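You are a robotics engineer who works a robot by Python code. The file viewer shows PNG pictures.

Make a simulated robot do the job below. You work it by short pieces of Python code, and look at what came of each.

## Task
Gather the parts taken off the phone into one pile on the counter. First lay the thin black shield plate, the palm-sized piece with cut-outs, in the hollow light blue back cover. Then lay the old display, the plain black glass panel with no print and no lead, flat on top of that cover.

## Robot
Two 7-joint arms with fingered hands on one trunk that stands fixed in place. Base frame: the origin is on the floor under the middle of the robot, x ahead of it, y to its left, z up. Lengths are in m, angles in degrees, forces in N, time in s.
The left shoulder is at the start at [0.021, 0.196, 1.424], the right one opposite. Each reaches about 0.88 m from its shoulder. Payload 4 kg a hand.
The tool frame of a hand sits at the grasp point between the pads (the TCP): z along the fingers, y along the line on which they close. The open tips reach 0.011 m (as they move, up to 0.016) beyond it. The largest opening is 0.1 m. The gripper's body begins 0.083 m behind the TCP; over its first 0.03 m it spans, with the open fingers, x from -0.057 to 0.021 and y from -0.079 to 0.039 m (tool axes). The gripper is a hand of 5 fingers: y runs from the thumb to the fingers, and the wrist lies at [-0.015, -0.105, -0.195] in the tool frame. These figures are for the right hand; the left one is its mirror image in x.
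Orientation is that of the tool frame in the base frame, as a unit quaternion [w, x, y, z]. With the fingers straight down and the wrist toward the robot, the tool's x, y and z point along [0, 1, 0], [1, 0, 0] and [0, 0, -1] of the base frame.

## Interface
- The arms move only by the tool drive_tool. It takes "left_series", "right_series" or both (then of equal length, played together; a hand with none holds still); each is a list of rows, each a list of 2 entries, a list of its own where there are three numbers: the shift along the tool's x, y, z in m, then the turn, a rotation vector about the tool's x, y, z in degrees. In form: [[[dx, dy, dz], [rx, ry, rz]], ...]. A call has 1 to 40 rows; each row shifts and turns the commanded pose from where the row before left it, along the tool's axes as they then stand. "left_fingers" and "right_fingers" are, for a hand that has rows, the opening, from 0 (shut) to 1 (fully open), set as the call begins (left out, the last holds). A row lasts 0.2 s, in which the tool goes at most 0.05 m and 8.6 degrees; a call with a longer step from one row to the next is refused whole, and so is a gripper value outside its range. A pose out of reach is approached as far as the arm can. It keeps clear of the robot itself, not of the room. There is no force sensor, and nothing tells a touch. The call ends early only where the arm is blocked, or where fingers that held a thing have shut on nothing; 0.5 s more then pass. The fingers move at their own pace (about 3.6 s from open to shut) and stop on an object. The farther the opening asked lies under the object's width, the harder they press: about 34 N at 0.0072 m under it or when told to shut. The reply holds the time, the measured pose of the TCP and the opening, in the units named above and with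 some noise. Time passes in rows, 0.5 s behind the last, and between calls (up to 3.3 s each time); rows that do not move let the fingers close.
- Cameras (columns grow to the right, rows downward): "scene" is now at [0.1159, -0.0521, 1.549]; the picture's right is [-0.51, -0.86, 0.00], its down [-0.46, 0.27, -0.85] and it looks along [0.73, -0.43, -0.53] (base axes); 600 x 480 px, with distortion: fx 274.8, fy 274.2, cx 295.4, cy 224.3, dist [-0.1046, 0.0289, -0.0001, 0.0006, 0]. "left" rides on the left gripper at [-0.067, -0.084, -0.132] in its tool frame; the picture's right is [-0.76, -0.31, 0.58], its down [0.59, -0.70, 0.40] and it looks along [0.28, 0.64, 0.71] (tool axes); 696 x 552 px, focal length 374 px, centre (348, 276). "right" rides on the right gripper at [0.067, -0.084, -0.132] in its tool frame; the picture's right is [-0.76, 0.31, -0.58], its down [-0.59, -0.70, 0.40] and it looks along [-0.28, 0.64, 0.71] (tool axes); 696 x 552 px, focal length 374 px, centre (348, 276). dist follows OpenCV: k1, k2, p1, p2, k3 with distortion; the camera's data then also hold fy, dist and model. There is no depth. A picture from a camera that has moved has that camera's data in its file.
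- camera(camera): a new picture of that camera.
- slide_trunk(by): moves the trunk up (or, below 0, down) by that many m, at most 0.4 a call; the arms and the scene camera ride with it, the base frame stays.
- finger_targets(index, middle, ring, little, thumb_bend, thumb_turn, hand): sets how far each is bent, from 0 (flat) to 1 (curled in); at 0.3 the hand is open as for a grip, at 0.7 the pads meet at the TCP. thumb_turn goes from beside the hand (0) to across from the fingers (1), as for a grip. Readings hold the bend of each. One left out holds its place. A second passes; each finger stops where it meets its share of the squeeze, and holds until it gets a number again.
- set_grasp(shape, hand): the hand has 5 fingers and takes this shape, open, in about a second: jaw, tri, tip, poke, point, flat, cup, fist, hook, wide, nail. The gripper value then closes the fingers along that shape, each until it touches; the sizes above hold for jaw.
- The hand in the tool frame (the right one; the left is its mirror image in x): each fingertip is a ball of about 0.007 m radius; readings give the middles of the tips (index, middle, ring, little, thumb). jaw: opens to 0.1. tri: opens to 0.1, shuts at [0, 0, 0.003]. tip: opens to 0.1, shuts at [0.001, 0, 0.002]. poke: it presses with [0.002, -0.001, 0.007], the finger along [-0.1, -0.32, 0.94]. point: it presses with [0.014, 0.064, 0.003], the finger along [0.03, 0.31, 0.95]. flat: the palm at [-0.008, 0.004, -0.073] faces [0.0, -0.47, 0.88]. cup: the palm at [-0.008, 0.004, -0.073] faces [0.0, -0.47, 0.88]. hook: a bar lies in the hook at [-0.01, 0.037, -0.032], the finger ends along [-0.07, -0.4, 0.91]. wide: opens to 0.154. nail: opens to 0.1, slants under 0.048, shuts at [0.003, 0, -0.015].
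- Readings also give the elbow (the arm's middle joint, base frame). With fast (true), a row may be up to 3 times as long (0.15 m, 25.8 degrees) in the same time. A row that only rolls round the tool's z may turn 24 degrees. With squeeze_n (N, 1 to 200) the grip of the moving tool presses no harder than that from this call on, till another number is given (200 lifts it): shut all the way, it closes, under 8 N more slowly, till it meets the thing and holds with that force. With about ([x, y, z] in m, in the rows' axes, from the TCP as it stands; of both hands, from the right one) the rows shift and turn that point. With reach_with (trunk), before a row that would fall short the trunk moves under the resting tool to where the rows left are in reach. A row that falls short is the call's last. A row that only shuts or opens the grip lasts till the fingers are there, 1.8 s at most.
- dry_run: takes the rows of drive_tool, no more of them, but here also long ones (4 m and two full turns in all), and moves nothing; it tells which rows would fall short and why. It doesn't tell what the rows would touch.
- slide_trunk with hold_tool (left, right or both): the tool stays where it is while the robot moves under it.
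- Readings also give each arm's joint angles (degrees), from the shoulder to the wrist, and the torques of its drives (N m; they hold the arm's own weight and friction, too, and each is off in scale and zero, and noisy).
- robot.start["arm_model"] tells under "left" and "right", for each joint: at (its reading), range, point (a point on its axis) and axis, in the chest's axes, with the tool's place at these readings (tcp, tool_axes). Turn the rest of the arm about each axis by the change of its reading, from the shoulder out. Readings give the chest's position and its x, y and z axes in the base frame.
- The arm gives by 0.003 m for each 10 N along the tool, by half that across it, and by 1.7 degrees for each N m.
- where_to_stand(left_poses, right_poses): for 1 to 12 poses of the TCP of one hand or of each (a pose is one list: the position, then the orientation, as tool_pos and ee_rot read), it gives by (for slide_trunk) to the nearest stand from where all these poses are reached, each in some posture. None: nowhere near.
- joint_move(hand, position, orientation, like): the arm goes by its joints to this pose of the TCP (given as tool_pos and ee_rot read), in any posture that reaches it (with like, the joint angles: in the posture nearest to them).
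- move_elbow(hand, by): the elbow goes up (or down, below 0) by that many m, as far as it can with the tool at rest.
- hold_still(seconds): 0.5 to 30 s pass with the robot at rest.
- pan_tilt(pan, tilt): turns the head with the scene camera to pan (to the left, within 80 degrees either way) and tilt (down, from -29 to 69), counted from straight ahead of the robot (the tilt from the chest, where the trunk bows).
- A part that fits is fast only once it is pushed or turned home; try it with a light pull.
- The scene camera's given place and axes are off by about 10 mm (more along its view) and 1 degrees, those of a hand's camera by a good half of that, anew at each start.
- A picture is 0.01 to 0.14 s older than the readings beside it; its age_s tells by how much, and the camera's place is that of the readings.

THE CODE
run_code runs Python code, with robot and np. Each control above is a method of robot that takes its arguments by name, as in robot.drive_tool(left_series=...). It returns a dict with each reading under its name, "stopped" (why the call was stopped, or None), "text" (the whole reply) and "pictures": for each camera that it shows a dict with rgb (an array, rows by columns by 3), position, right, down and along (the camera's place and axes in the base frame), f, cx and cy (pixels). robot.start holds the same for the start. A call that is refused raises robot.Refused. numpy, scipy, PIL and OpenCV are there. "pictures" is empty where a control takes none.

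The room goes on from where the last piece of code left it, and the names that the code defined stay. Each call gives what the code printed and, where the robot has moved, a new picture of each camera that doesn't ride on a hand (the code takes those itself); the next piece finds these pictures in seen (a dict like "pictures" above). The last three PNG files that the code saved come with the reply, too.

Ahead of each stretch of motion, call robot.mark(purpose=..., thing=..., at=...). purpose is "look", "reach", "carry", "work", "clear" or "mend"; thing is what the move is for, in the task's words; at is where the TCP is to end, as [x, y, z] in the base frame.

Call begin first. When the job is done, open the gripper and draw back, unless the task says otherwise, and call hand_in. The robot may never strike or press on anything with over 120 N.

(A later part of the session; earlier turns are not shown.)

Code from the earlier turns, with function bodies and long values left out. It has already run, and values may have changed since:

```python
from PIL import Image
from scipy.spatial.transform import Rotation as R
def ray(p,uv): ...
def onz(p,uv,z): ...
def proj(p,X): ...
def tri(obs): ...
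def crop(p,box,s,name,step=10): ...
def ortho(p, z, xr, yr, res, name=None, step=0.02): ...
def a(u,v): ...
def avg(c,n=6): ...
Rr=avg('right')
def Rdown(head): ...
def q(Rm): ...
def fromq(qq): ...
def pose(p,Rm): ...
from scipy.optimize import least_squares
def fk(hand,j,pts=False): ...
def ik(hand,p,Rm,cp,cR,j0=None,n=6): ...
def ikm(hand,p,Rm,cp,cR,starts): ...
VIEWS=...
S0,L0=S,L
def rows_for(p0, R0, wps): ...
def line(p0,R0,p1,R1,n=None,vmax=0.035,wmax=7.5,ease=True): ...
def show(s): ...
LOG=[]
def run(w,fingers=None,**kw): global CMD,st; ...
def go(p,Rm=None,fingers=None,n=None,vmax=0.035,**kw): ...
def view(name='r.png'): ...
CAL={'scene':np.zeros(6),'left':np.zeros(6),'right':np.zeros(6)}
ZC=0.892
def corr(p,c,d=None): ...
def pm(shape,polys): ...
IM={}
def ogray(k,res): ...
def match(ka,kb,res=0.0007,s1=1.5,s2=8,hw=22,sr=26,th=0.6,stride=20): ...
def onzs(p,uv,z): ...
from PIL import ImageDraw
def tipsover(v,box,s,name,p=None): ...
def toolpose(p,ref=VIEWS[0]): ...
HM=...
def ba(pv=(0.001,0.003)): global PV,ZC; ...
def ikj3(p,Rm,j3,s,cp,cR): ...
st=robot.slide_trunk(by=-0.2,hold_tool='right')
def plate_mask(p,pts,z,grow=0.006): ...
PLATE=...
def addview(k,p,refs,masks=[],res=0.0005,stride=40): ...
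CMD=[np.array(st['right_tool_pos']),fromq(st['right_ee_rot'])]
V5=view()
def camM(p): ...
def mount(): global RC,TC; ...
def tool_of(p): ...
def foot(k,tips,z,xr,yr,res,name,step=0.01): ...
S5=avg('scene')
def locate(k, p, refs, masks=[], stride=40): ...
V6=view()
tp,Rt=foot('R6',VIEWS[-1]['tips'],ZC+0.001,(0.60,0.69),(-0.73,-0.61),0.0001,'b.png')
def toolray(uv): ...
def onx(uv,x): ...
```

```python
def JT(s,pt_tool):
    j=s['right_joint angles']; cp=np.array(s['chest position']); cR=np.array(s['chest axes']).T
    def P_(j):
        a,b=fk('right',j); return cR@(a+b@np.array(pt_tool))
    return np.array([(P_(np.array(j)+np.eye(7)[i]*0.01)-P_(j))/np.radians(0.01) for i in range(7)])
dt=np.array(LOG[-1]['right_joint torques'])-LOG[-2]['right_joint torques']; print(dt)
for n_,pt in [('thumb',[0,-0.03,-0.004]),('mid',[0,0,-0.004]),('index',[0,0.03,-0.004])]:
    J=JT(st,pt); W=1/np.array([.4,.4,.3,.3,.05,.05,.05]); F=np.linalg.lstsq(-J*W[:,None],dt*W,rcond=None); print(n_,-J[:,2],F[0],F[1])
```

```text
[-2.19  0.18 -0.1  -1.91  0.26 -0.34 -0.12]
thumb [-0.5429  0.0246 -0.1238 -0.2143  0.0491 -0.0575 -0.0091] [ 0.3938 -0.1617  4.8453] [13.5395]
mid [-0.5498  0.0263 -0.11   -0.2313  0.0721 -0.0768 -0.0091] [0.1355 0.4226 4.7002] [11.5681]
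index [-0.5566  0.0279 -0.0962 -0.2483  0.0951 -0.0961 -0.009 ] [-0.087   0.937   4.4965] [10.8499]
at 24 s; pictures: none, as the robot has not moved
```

```python
go(CMD[0]+CMD[1].apply([0,0,0.0008]),CMD[1]*R.from_rotvec([np.radians(1.0),0,0]),n=1)
run([(CMD[0],CMD[1])]*5,fingers=0.0,squeeze_n=5)
V7=view(); locate('R7',V7,['R4','R5'],[plate_mask(V7,PLATE,ZC,0.012)])
tp,Rt=foot('R7',VIEWS[-1]['tips'],ZC+0.001,(0.60,0.69),(-0.73,-0.61),0.0001,'b.png')
crop(V7,(280,230,440,480),5,'a.png')
crop(avg('scene'),(390,110,460,160),18,'c.png')
```

```text
{'stopped': None, 'time_s': 24.9, 'right_tool_pos': [0.6488, -0.6684, 0.8942], 'right_ee_rot': [-0.009, 0.994, 0.11, 0.001], 'right_finger_gap': 0.0473, 'right_bend': [0.59, 0.91, 0.94, 0.96, 0.41, 1.0], 'right_fingertips': [[0.0015, 0.0307, -0.0145], [-0.0087, -0.0115, -0.0321], [-0.0231, -0.0175, -0.041], [-0.0334, -0.0159, -0.0493], [0.0005, -0.0301, -0.013]], 'right_joint angles': [109.3, 48.7, -53.8, 32.4, 28.0, -89.6, 49.7], 'right_joint torques': [15.46, -0.86, 2.06, 3.21, -0.17, 0.01, -0.12], 'right_elbow': [0.3419, -0.4369, 0.9881], 'chest position': [0.0794, -0.0001, 0.9583]}
{'stopped': None, 'time_s': 27.6, 'right_tool_pos': [0.6473, -0.6691, 0.8923], 'right_ee_rot': [-0.008, 0.994, 0.11, 0.0], 'right_finger_gap': 0.0167, 'right_bend': [0.74, 1.0, 1.0, 1.0, 0.48, 1.0], 'right_fingertips': [[0.0031, 0.0141, -0.016], [-0.0078, -0.0155, -0.0459], [-0.0226, -0.0193, -0.0516], [-0.0322, -0.0164, -0.0597], [0.0039, -0.015, -0.0171]], 'right_joint angles': [108.9, 49.0, -53.7, 33.2, 28.0, -89.9, 50.0], 'right_joint torques': [17.32, -1.31, 2.49, 3.84, -0.28, 0.18, -0.12], 'right_elbow': [0.3416, -0.4417, 0.9873], 'chest position': [0.0796, -0.0005, 0.9581]}
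R7 222 px 0.04 d [ 0.0006  0.0003  0.0006  0.0009 -0.0005  0.0005]
tool [ 0.6477 -0.6697  0.8929] head -77.4 z [-0.0012  0.0162 -0.9999]
tips over counter [[ 0.6538 -0.683   0.0097]
 [ 0.6368 -0.657   0.0401]
 [ 0.6215 -0.6566  0.0458]
 [ 0.6128 -0.6617  0.0538]
 [ 0.6483 -0.6545  0.0113]]
at 28 s; pictures: scene, b.png, a.png, c.png
```

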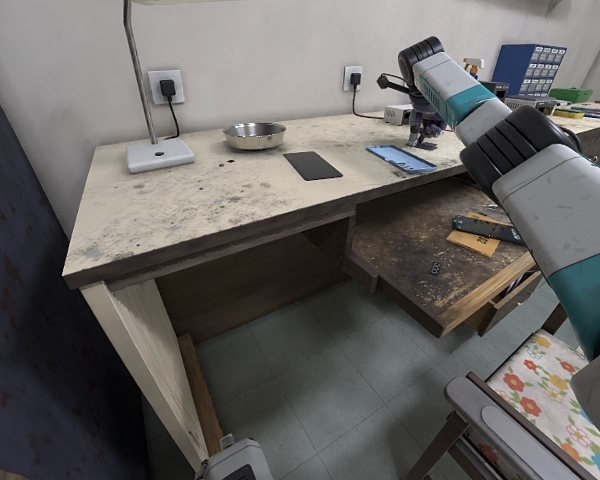

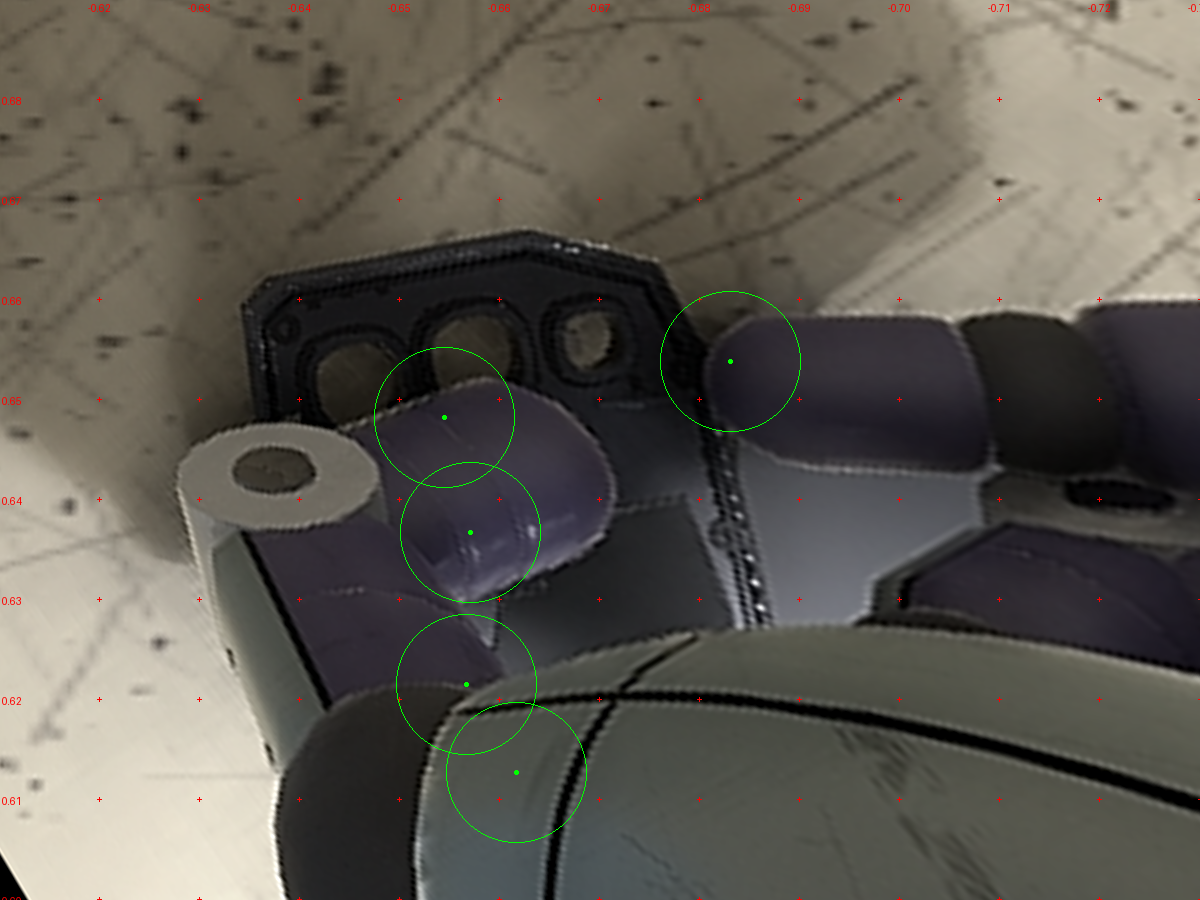

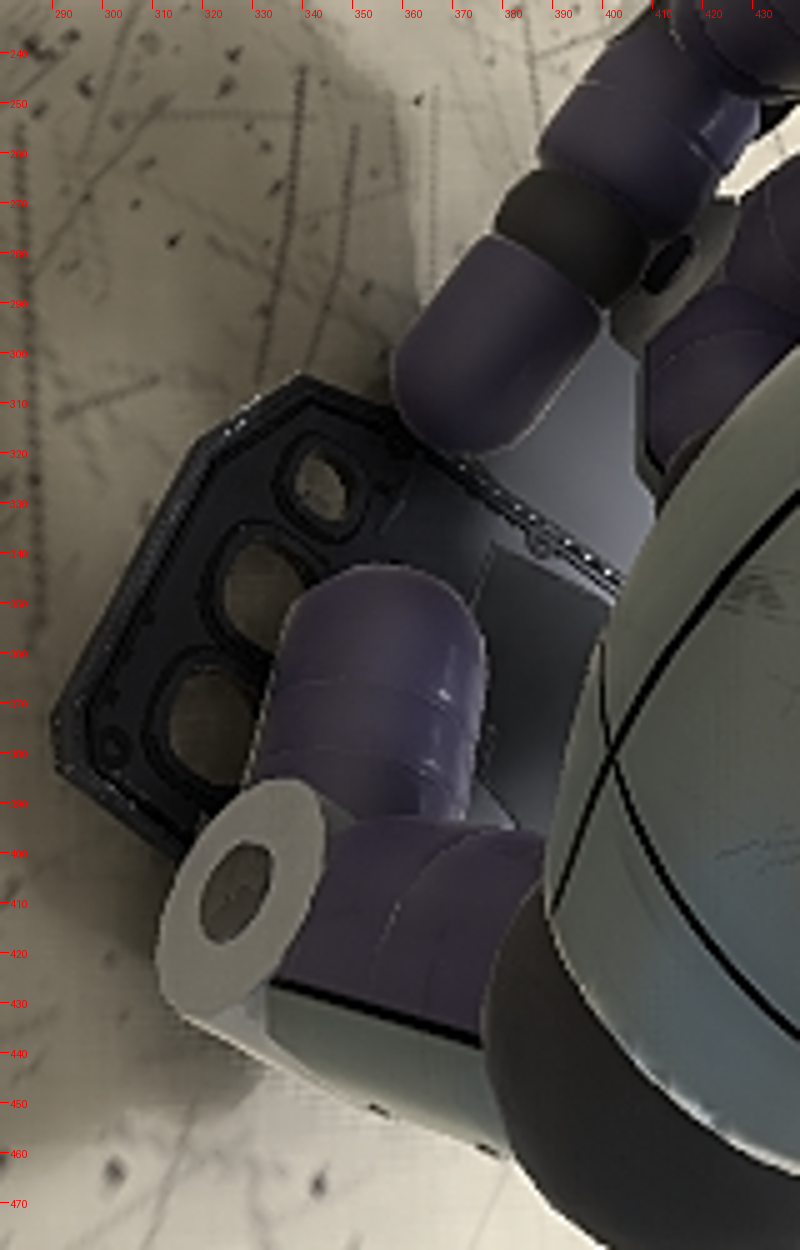

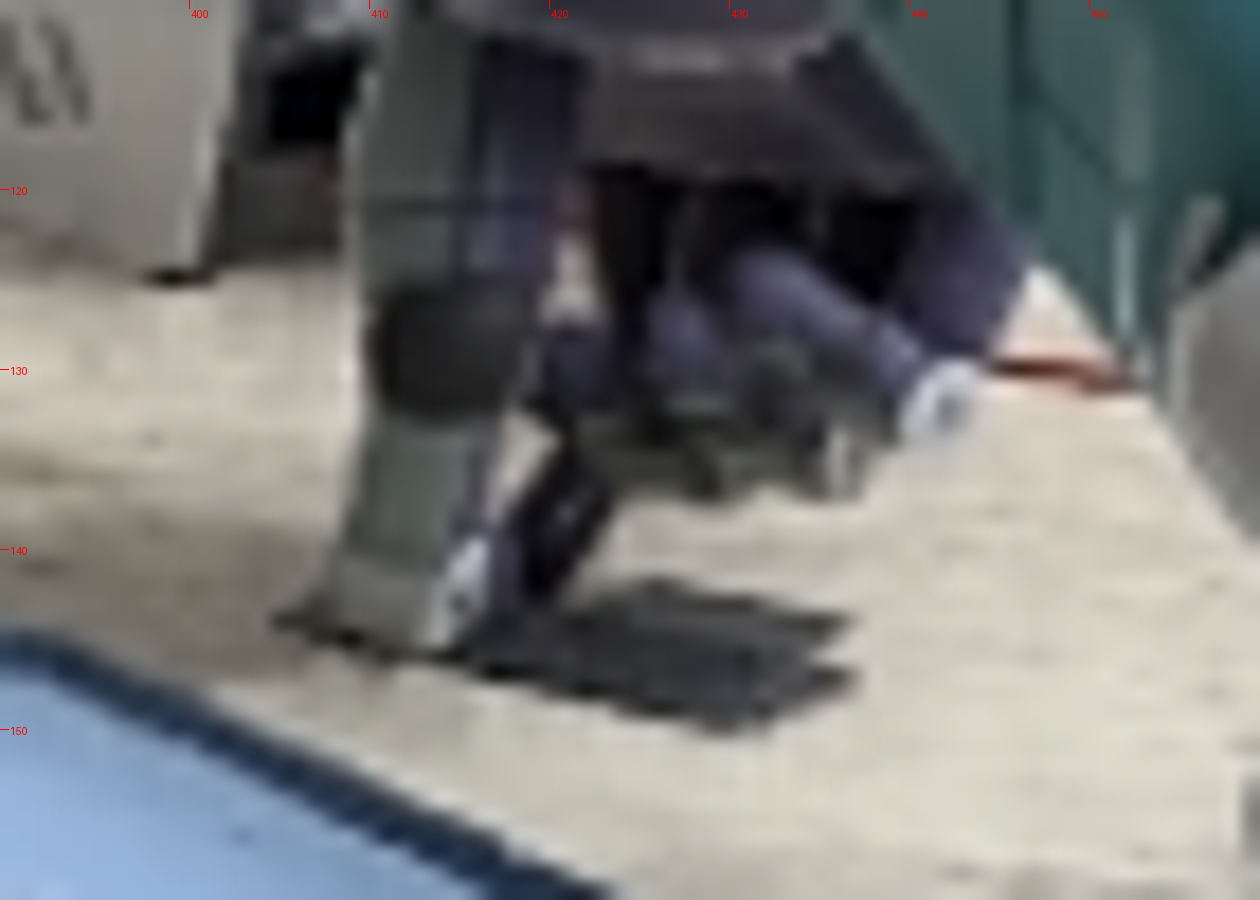

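```python
V8=avg('right',3); locate('R8',V8,['R4','R5'],[plate_mask(V8,PLATE,ZC,0.02)])
tp,Rt=foot('R8',VIEWS[-1]['tips'],ZC+0.001,(0.60,0.69),(-0.73,-0.61),0.0001,'b.png')
crop(V8,(260,230,440,480),5,'a.png')
crop(avg('scene'),(390,110,460,160),18,'c.png')
```

```text
R8 220 px 0.04 d [ 0.0006  0.0003  0.0006  0.0009 -0.0005  0.0004]
tool [ 0.6477 -0.6697  0.8929] head -77.4 z [-0.0012  0.0162 -0.9999]
tips over counter [[ 0.6538 -0.683   0.0097]
 [ 0.6368 -0.657   0.0401]
 [ 0.6215 -0.6566  0.0458]
 [ 0.6128 -0.6617  0.0538]
 [ 0.6483 -0.6545  0.0113]]
at 28 s; pictures: b.png, a.png, c.png
```

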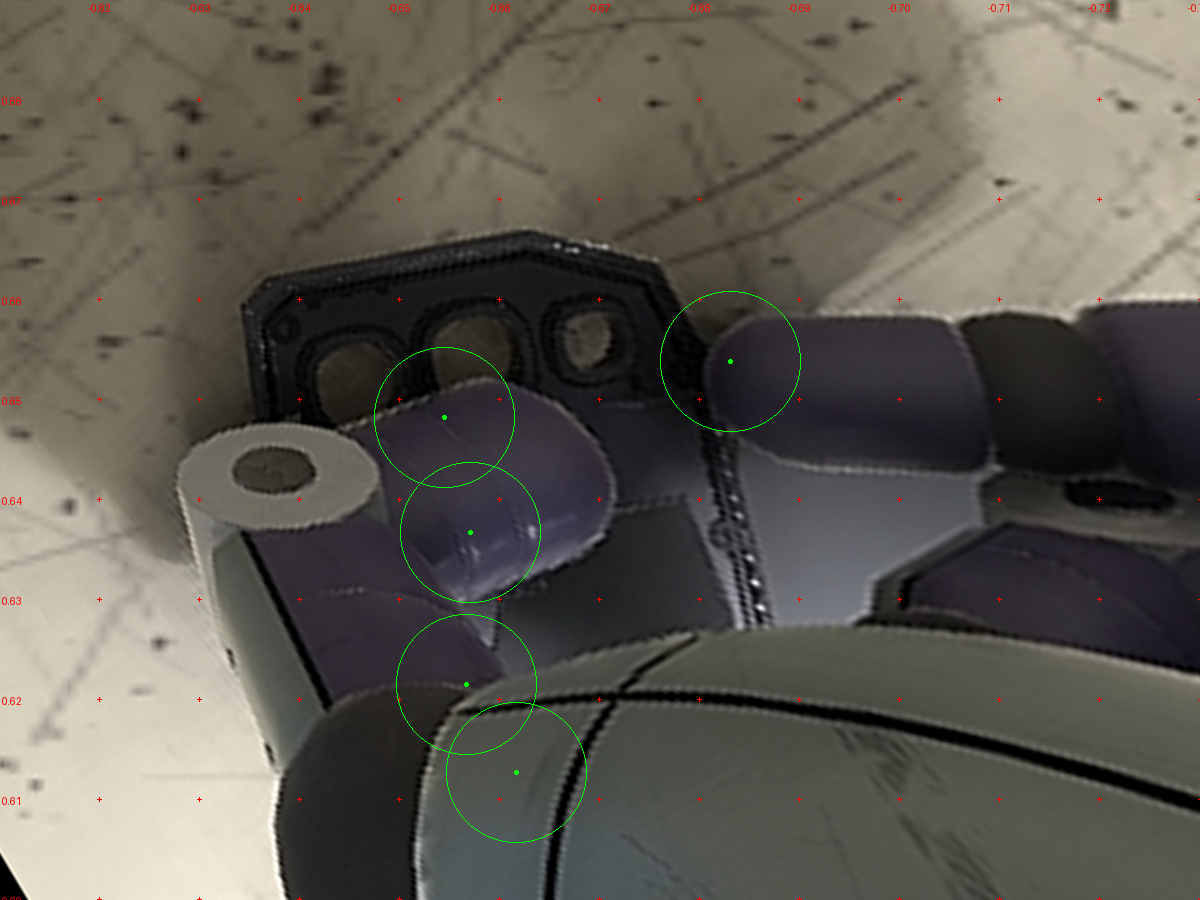

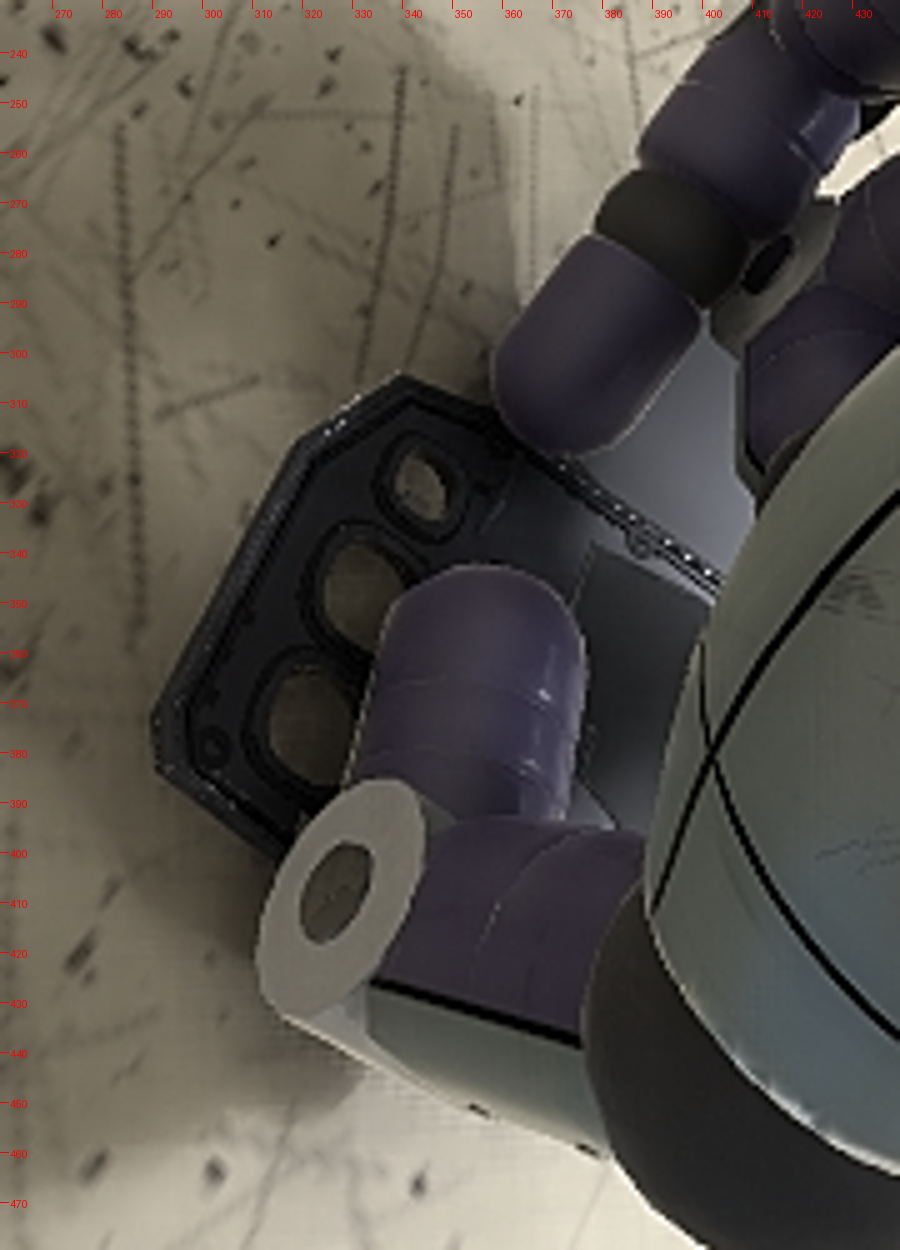

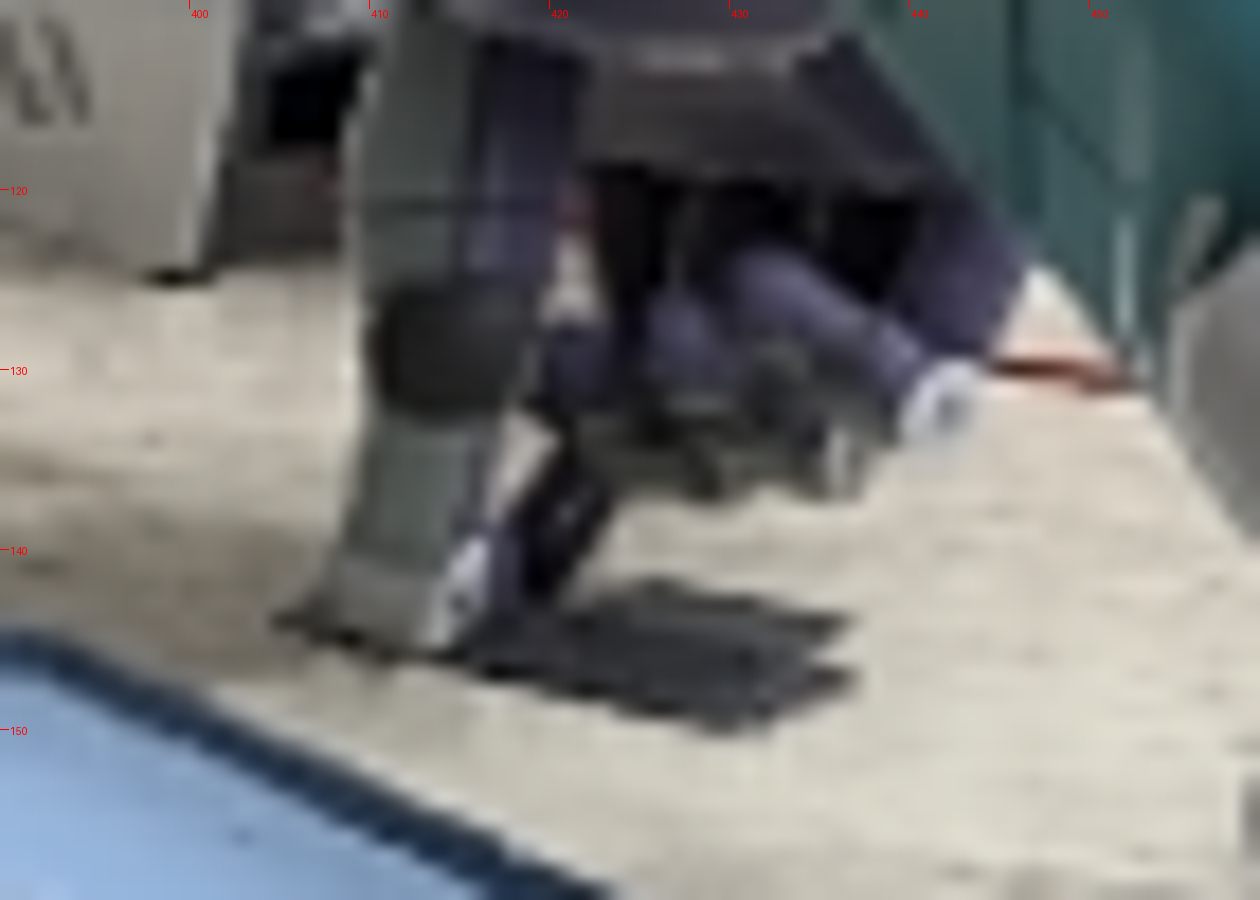

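```python
robot.mark(purpose='mend',thing='shield plate',at=[0.6455,-0.6595,0.893])
PATH=[]
def rec():
    p=avg('right',3); PATH.append((st['right_finger_gap'],np.array(st['right_fingertips'])[[0,4]],p)); print('   gap',PATH[-1][0],PATH[-1][1].ravel()); return p
go([CMD[0][0],CMD[0][1],0.901],Rdown(-77.2),fingers=0.22,n=1); rec()
go([0.6466,-0.664,0.901],fingers=0.36,n=1); rec()
go([0.6455,-0.6595,0.900],fingers=0.45,n=1); rec()
V9=view(); locate('R9',V9,['R4','R5'],[plate_mask(V9,PLATE,ZC,0.02)])
tp,Rt=foot('R9',VIEWS[-1]['tips'],ZC+0.001,(0.60,0.69),(-0.72,-0.60),0.0001,'b.png')
im=Image.new('RGB',(1600,1000))
for i,(g,t,p) in enumerate(PATH):
    tp_,Rt_=tool_of(corr(p,'right')); tipsover(dict(p=p,pos=tp_,rot=Rt_,tips=t),(295,235,425,485),4,'t.png'); im.paste(Image.open('t.png'),(i*530,0))
im.save('a.png')
crop(avg('scene'),(390,110,460,160),18,'c.png')
import os; os.remove('t.png')
```

```text
{'stopped': None, 'time_s': 28.4, 'right_tool_pos': [0.6456, -0.6702, 0.8998], 'right_ee_rot': [0.001, 0.994, 0.109, 0.001], 'right_finger_gap': 0.0221, 'right_bend': [0.72, 0.92, 0.94, 0.98, 0.48, 1.0], 'right_fingertips': [[0.0029, 0.0187, -0.0135], [-0.0091, -0.0121, -0.0328], [-0.0228, -0.0164, -0.0415], [-0.0325, -0.0172, -0.052], [0.0033, -0.0194, -0.014]], 'right_joint angles': [109.1, 49.3, -53.9, 34.8, 27.4, -90.5, 50.5], 'right_joint torques': [19.75, -0.77, 2.88, 4.22, -0.5, 0.5, -0.11], 'right_elbow': [0.3375, -0.441, 0.9848], 'chest position': [0.0793, 0.0005, 0.9584]}
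   gap 0.0221 [ 0.0029  0.0187 -0.0135  0.0033 -0.0194 -0.014 ]
{'stopped': None, 'time_s': 29.2, 'right_tool_pos': [0.6459, -0.6633, 0.9006], 'right_ee_rot': [0.0, 0.994, 0.109, 0.001], 'right_finger_gap': 0.036, 'right_bend': [0.67, 0.91, 0.93, 0.96, 0.46, 1.0], 'right_fingertips': [[0.0025, 0.0251, -0.0138], [-0.0091, -0.0121, -0.0328], [-0.0248, -0.0163, -0.0393], [-0.0331, -0.0157, -0.0486], [0.0021, -0.0253, -0.0147]], 'right_joint angles': [107.9, 50.4, -53.4, 38.1, 27.8, -92.2, 51.6], 'right_joint torques': [18.86, -1.29, 3.17, 4.37, -0.52, 0.46, -0.06], 'right_elbow': [0.3335, -0.4448, 0.982], 'chest position': [0.0798, 0.0006, 0.9584]}
   gap 0.036 [ 0.0025  0.0251 -0.0138  0.0021 -0.0253 -0.0147]
{'stopped': None, 'time_s': 29.9, 'right_tool_pos': [0.646, -0.66, 0.8997], 'right_ee_rot': [0.001, 0.994, 0.109, 0.001], 'right_finger_gap': 0.0444, 'right_bend': [0.61, 0.91, 0.93, 0.96, 0.42, 1.0], 'right_fingertips': [[0.0008, 0.0293, -0.0132], [-0.0091, -0.0121, -0.0328], [-0.0248, -0.0163, -0.0393], [-0.0331, -0.0157, -0.0486], [0.0015, -0.0294, -0.0127]], 'right_joint angles': [107.0, 51.0, -53.1, 40.3, 28.1, -93.2, 52.6], 'right_joint torques': [18.99, -0.5, 3.39, 4.13, -0.51, 0.37, -0.09], 'right_elbow': [0.3353, -0.4494, 0.9797], 'chest position': [0.079, -0.0002, 0.9585]}
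   gap 0.0444 [ 0.0008  0.0293 -0.0132  0.0015 -0.0294 -0.0127]
R9 234 px 0.04 d [-0.      0.0002 -0.0003  0.0005 -0.      0.0002]
tool [ 0.6457 -0.6596  0.8989] head -77.42 z [ 0.0029 -0.0023 -1.    ]
tips over counter [[ 0.6528 -0.688   0.0132]
 [ 0.6341 -0.6497  0.0327]
 [ 0.6178 -0.649   0.0391]
 [ 0.6098 -0.6514  0.0484]
 [ 0.6407 -0.6306  0.0126]]
at 30 s; pictures: scene, b.png, a.png, c.png
```

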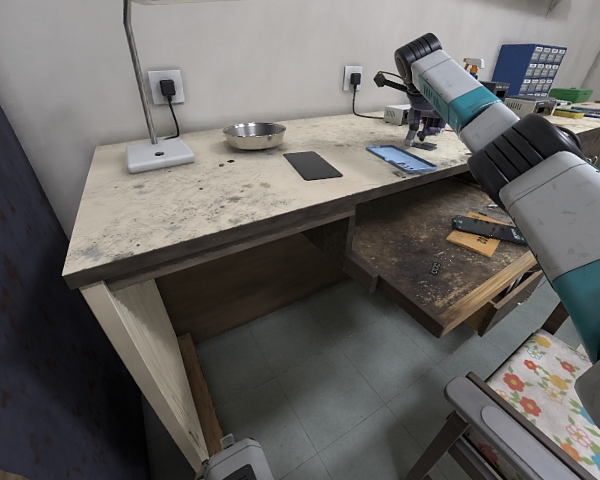

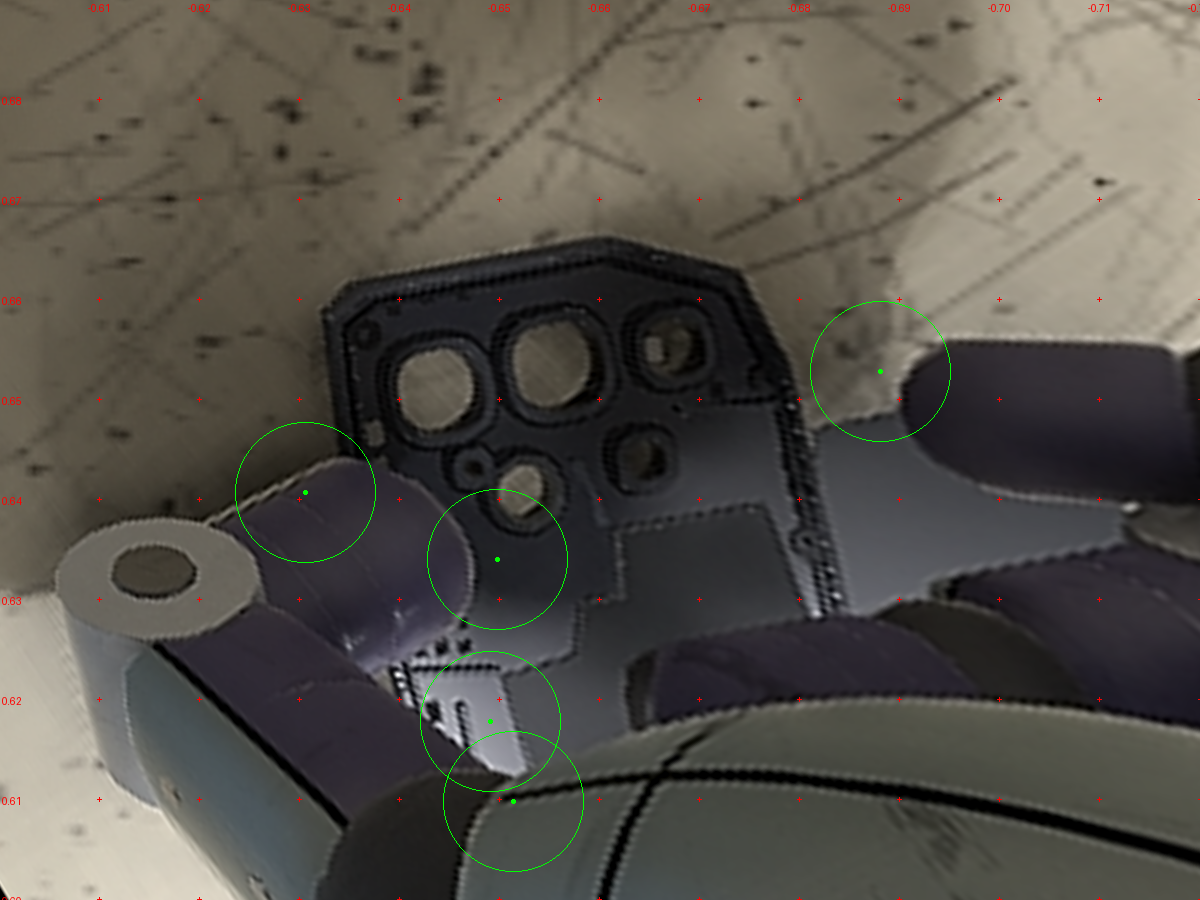

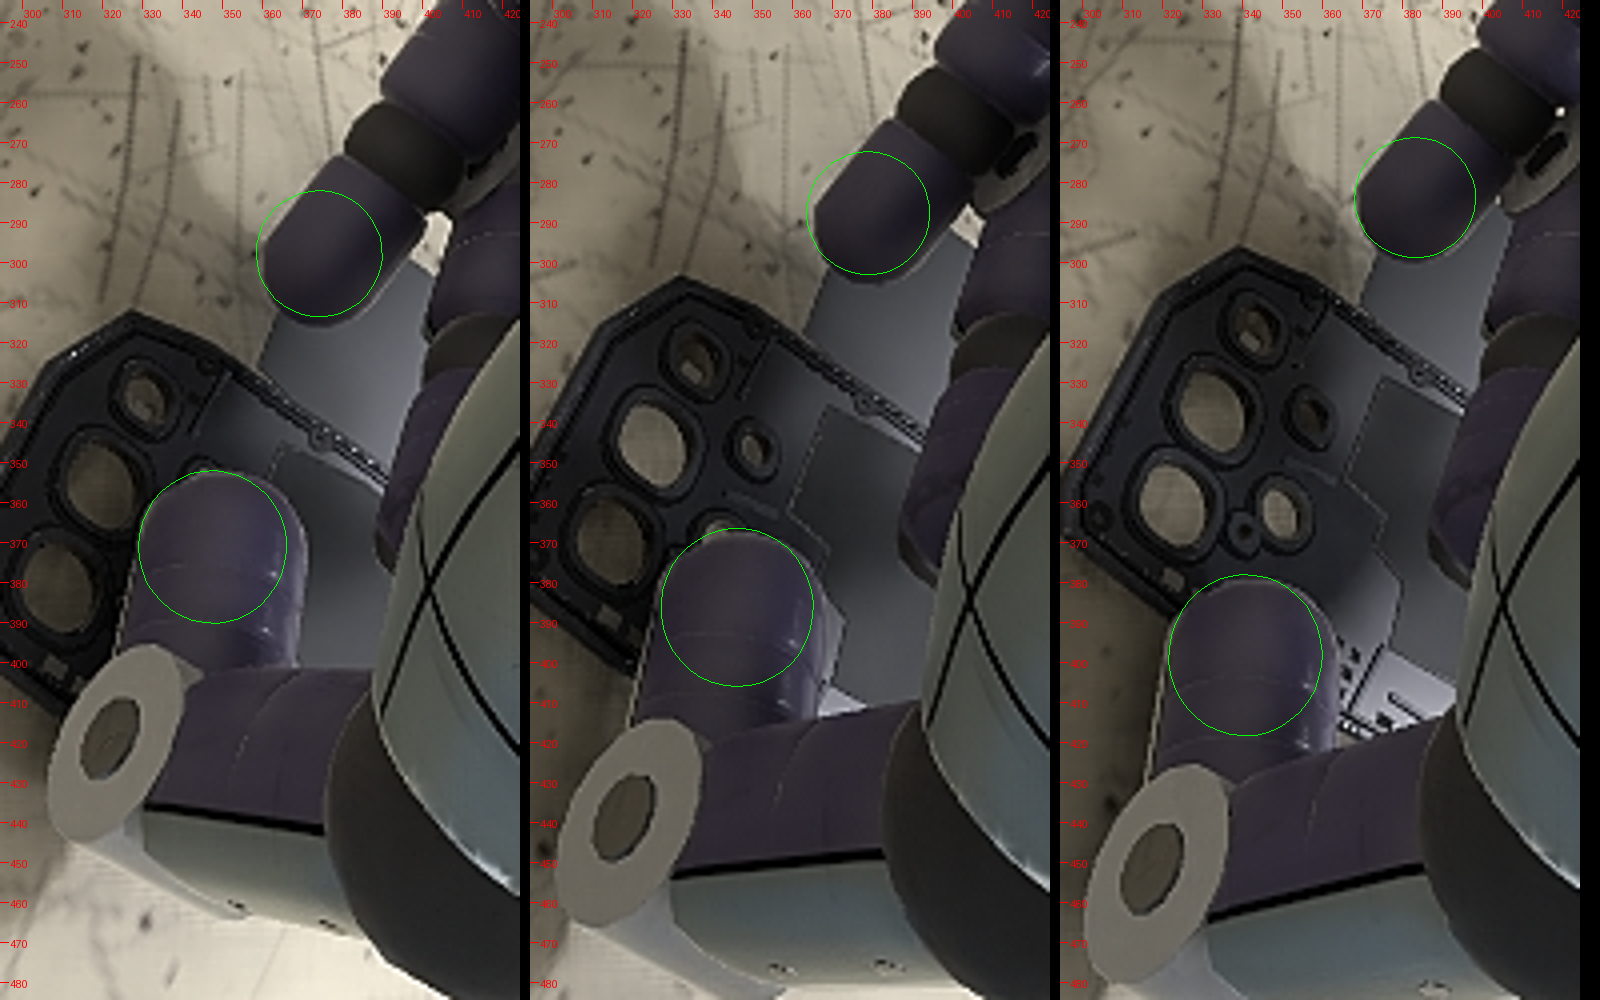

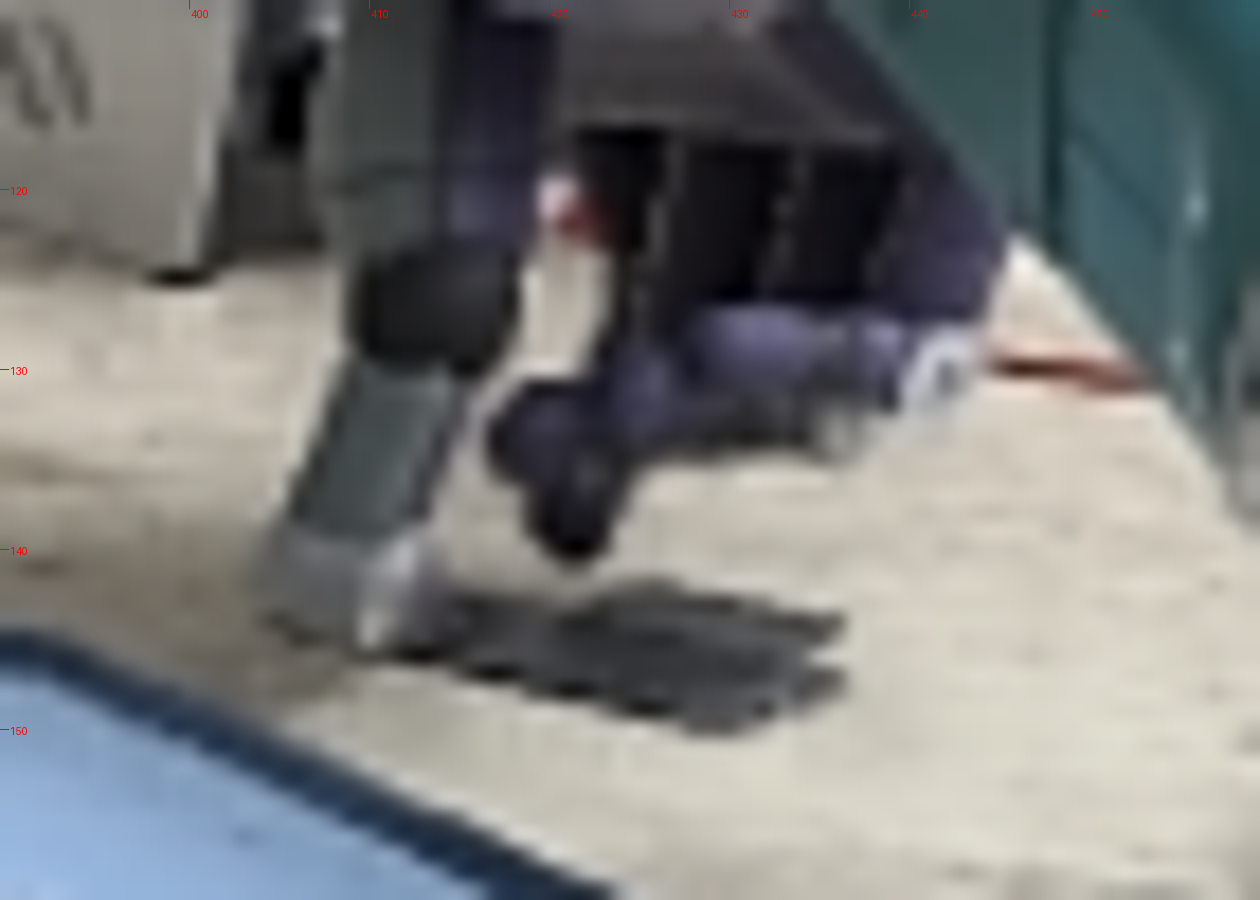

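```python
Rg=Rdown(-77.2)*R.from_rotvec([np.radians(-0.3),0,0])
g=np.array([0.6467,-0.656,0.8935])
run([(g+[0,0,0.006],Rg),(g+[0,0,0.003],Rg),(g,Rg)])
Va=avg('right',3)
run([(g,Rg)]*3,fingers=0.34,squeeze_n=5)
V10=view(); locate('R10',V10,['R4','R5'],[plate_mask(V10,PLATE,ZC,0.02)])
tp,Rt=foot('R10',VIEWS[-1]['tips'],ZC+0.001,(0.60,0.69),(-0.72,-0.60),0.0001,'b.png')
def strip(ps,box,s,name):
    w=(box[2]-box[0])*s; im=Image.new('RGB',(w*len(ps),(box[3]-box[1])*s))
    for i,p in enumerate(ps):
        crop(p,box,s,'/tmp/t.png'); im.paste(Image.open('/tmp/t.png'),(i*w,0))
    im.save(name)
strip([Va,V10],(280,245,430,465),5,'a.png')
crop(avg('scene'),(390,110,460,160),18,'c.png')
```

```text
{'stopped': None, 'time_s': 30.8, 'right_tool_pos': [0.6474, -0.6551, 0.8946], 'right_ee_rot': [0.0, 0.994, 0.109, 0.001], 'right_finger_gap': 0.0449, 'right_bend': [0.61, 0.91, 0.93, 0.96, 0.42, 1.0], 'right_fingertips': [[0.0002, 0.03, -0.0135], [-0.0091, -0.0121, -0.0328], [-0.0248, -0.0163, -0.0393], [-0.0331, -0.0157, -0.0486], [0.0015, -0.0294, -0.0127]], 'right_joint angles': [106.0, 51.1, -52.8, 41.4, 28.3, -93.5, 53.4], 'right_joint torques': [17.89, -0.71, 3.14, 3.52, -0.32, 0.31, -0.09], 'right_elbow': [0.3318, -0.4477, 0.9761], 'chest position': [0.0788, -0.0, 0.9586]}
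{'stopped': None, 'time_s': 32.3, 'right_tool_pos': [0.6476, -0.6551, 0.8944], 'right_ee_rot': [0.002, 0.994, 0.109, 0.001], 'right_finger_gap': 0.037, 'right_bend': [0.66, 0.98, 0.99, 1.0, 0.45, 1.0], 'right_fingertips': [[0.0021, 0.0258, -0.014], [-0.008, -0.0159, -0.0426], [-0.0234, -0.0194, -0.0495], [-0.0309, -0.018, -0.0577], [0.0019, -0.0254, -0.0134]], 'right_joint angles': [105.9, 51.2, -52.8, 41.6, 28.2, -93.5, 53.5], 'right_joint torques': [17.45, -0.12, 3.06, 3.88, -0.21, 0.25, -0.08], 'right_elbow': [0.3318, -0.4477, 0.9761], 'chest position': [0.0789, -0.0001, 0.9585]}
R10 226 px 0.04 d [ 0.0003  0.0005  0.0003 -0.001   0.0015  0.001 ]
tool [ 0.6474 -0.6556  0.8944] head -77.43 z [ 0.003  -0.0033 -1.    ]
tips over counter [[ 0.655  -0.6802  0.0096]
 [ 0.636  -0.6416  0.038 ]
 [ 0.6202 -0.6415  0.0448]
 [ 0.6131 -0.6445  0.053 ]
 [ 0.6437 -0.6303  0.0088]]
at 32 s; pictures: scene, t.png, a.png, c.png
```

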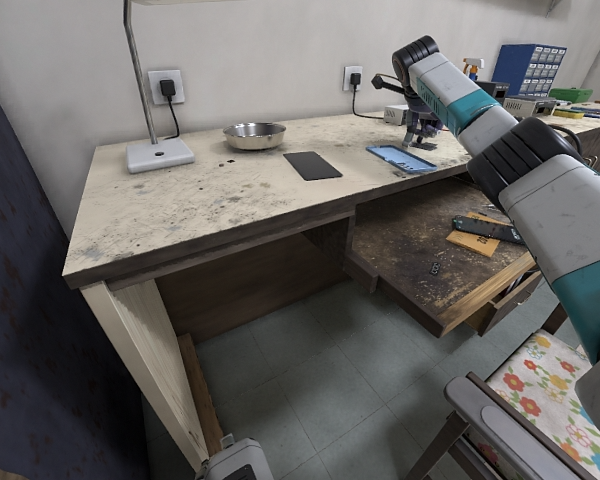

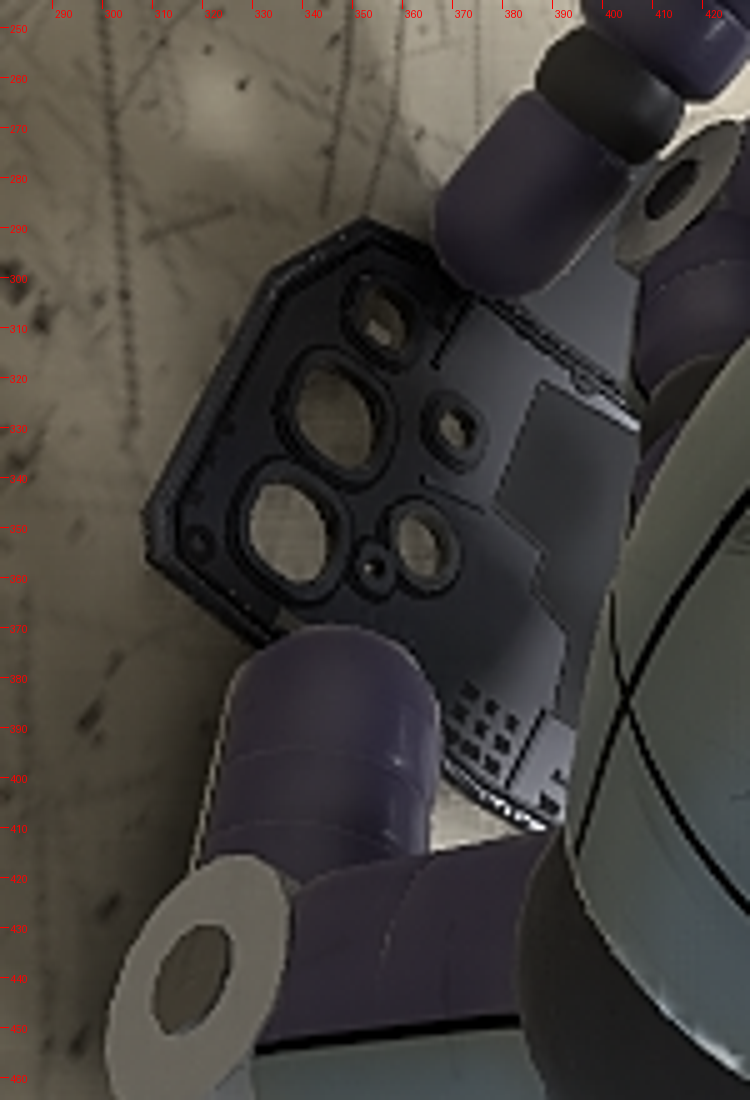

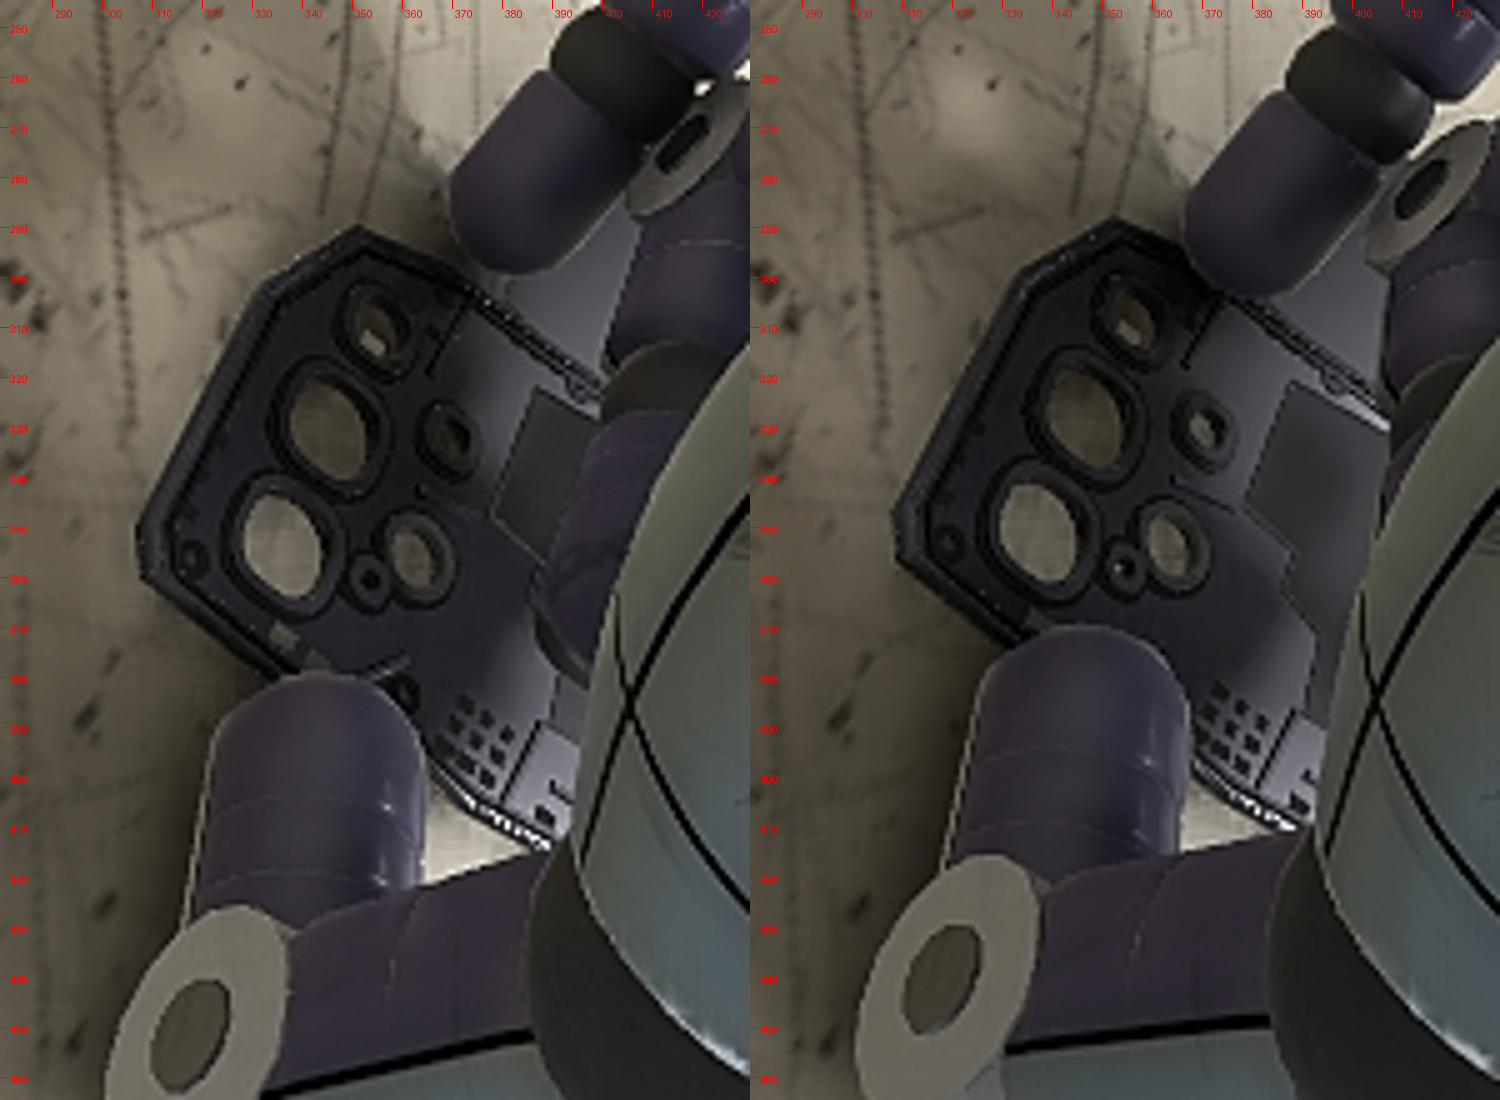

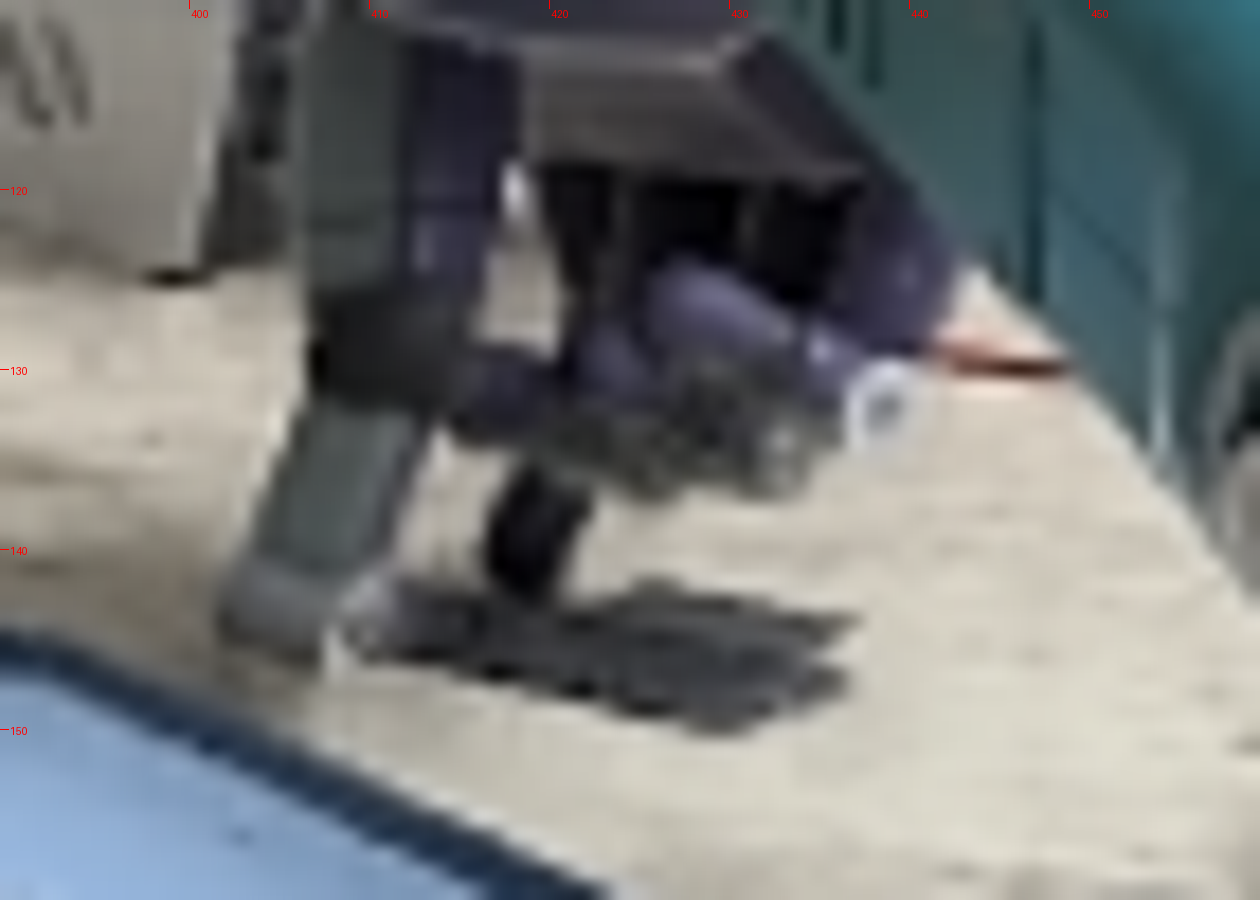

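```python
def strip(ps,box,s,name):
    w=(box[2]-box[0])*s; im=Image.new('RGB',(w*len(ps),(box[3]-box[1])*s))
    for i,p in enumerate(ps):
        crop(p,box,s,'/tmp/t.bmp'); im.paste(Image.open('/tmp/t.bmp'),(i*w,0))
    im.save(name)
robot.mark(purpose='carry',thing='shield plate',at=[0.58,-0.51,0.896])
run([(g+[0,0,z],Rg) for z in [0.005,0.012,0.020,0.026]])
V11=view()
strip([V10,V11],(280,245,430,465),5,'a.png')
crop(avg('scene'),(390,100,460,160),16,'c.png')
```

```text
{'stopped': None, 'time_s': 33.5, 'right_tool_pos': [0.6465, -0.6548, 0.9199], 'right_ee_rot': [0.0, 0.994, 0.109, 0.001], 'right_finger_gap': 0.0367, 'right_bend': [0.66, 1.0, 1.0, 1.0, 0.45, 1.0], 'right_fingertips': [[0.0021, 0.0258, -0.014], [-0.008, -0.0153, -0.0469], [-0.0225, -0.0198, -0.0522], [-0.0313, -0.0172, -0.0599], [0.0019, -0.0254, -0.0134]], 'right_joint angles': [110.0, 49.3, -53.1, 37.9, 26.6, -94.2, 51.0], 'right_joint torques': [18.76, -0.89, 2.66, 4.6, -0.63, 0.44, -0.04], 'right_elbow': [0.3384, -0.441, 0.9886], 'chest position': [0.079, -0.0002, 0.9585]}
at 34 s; pictures: scene, r.png, a.png, c.png
```

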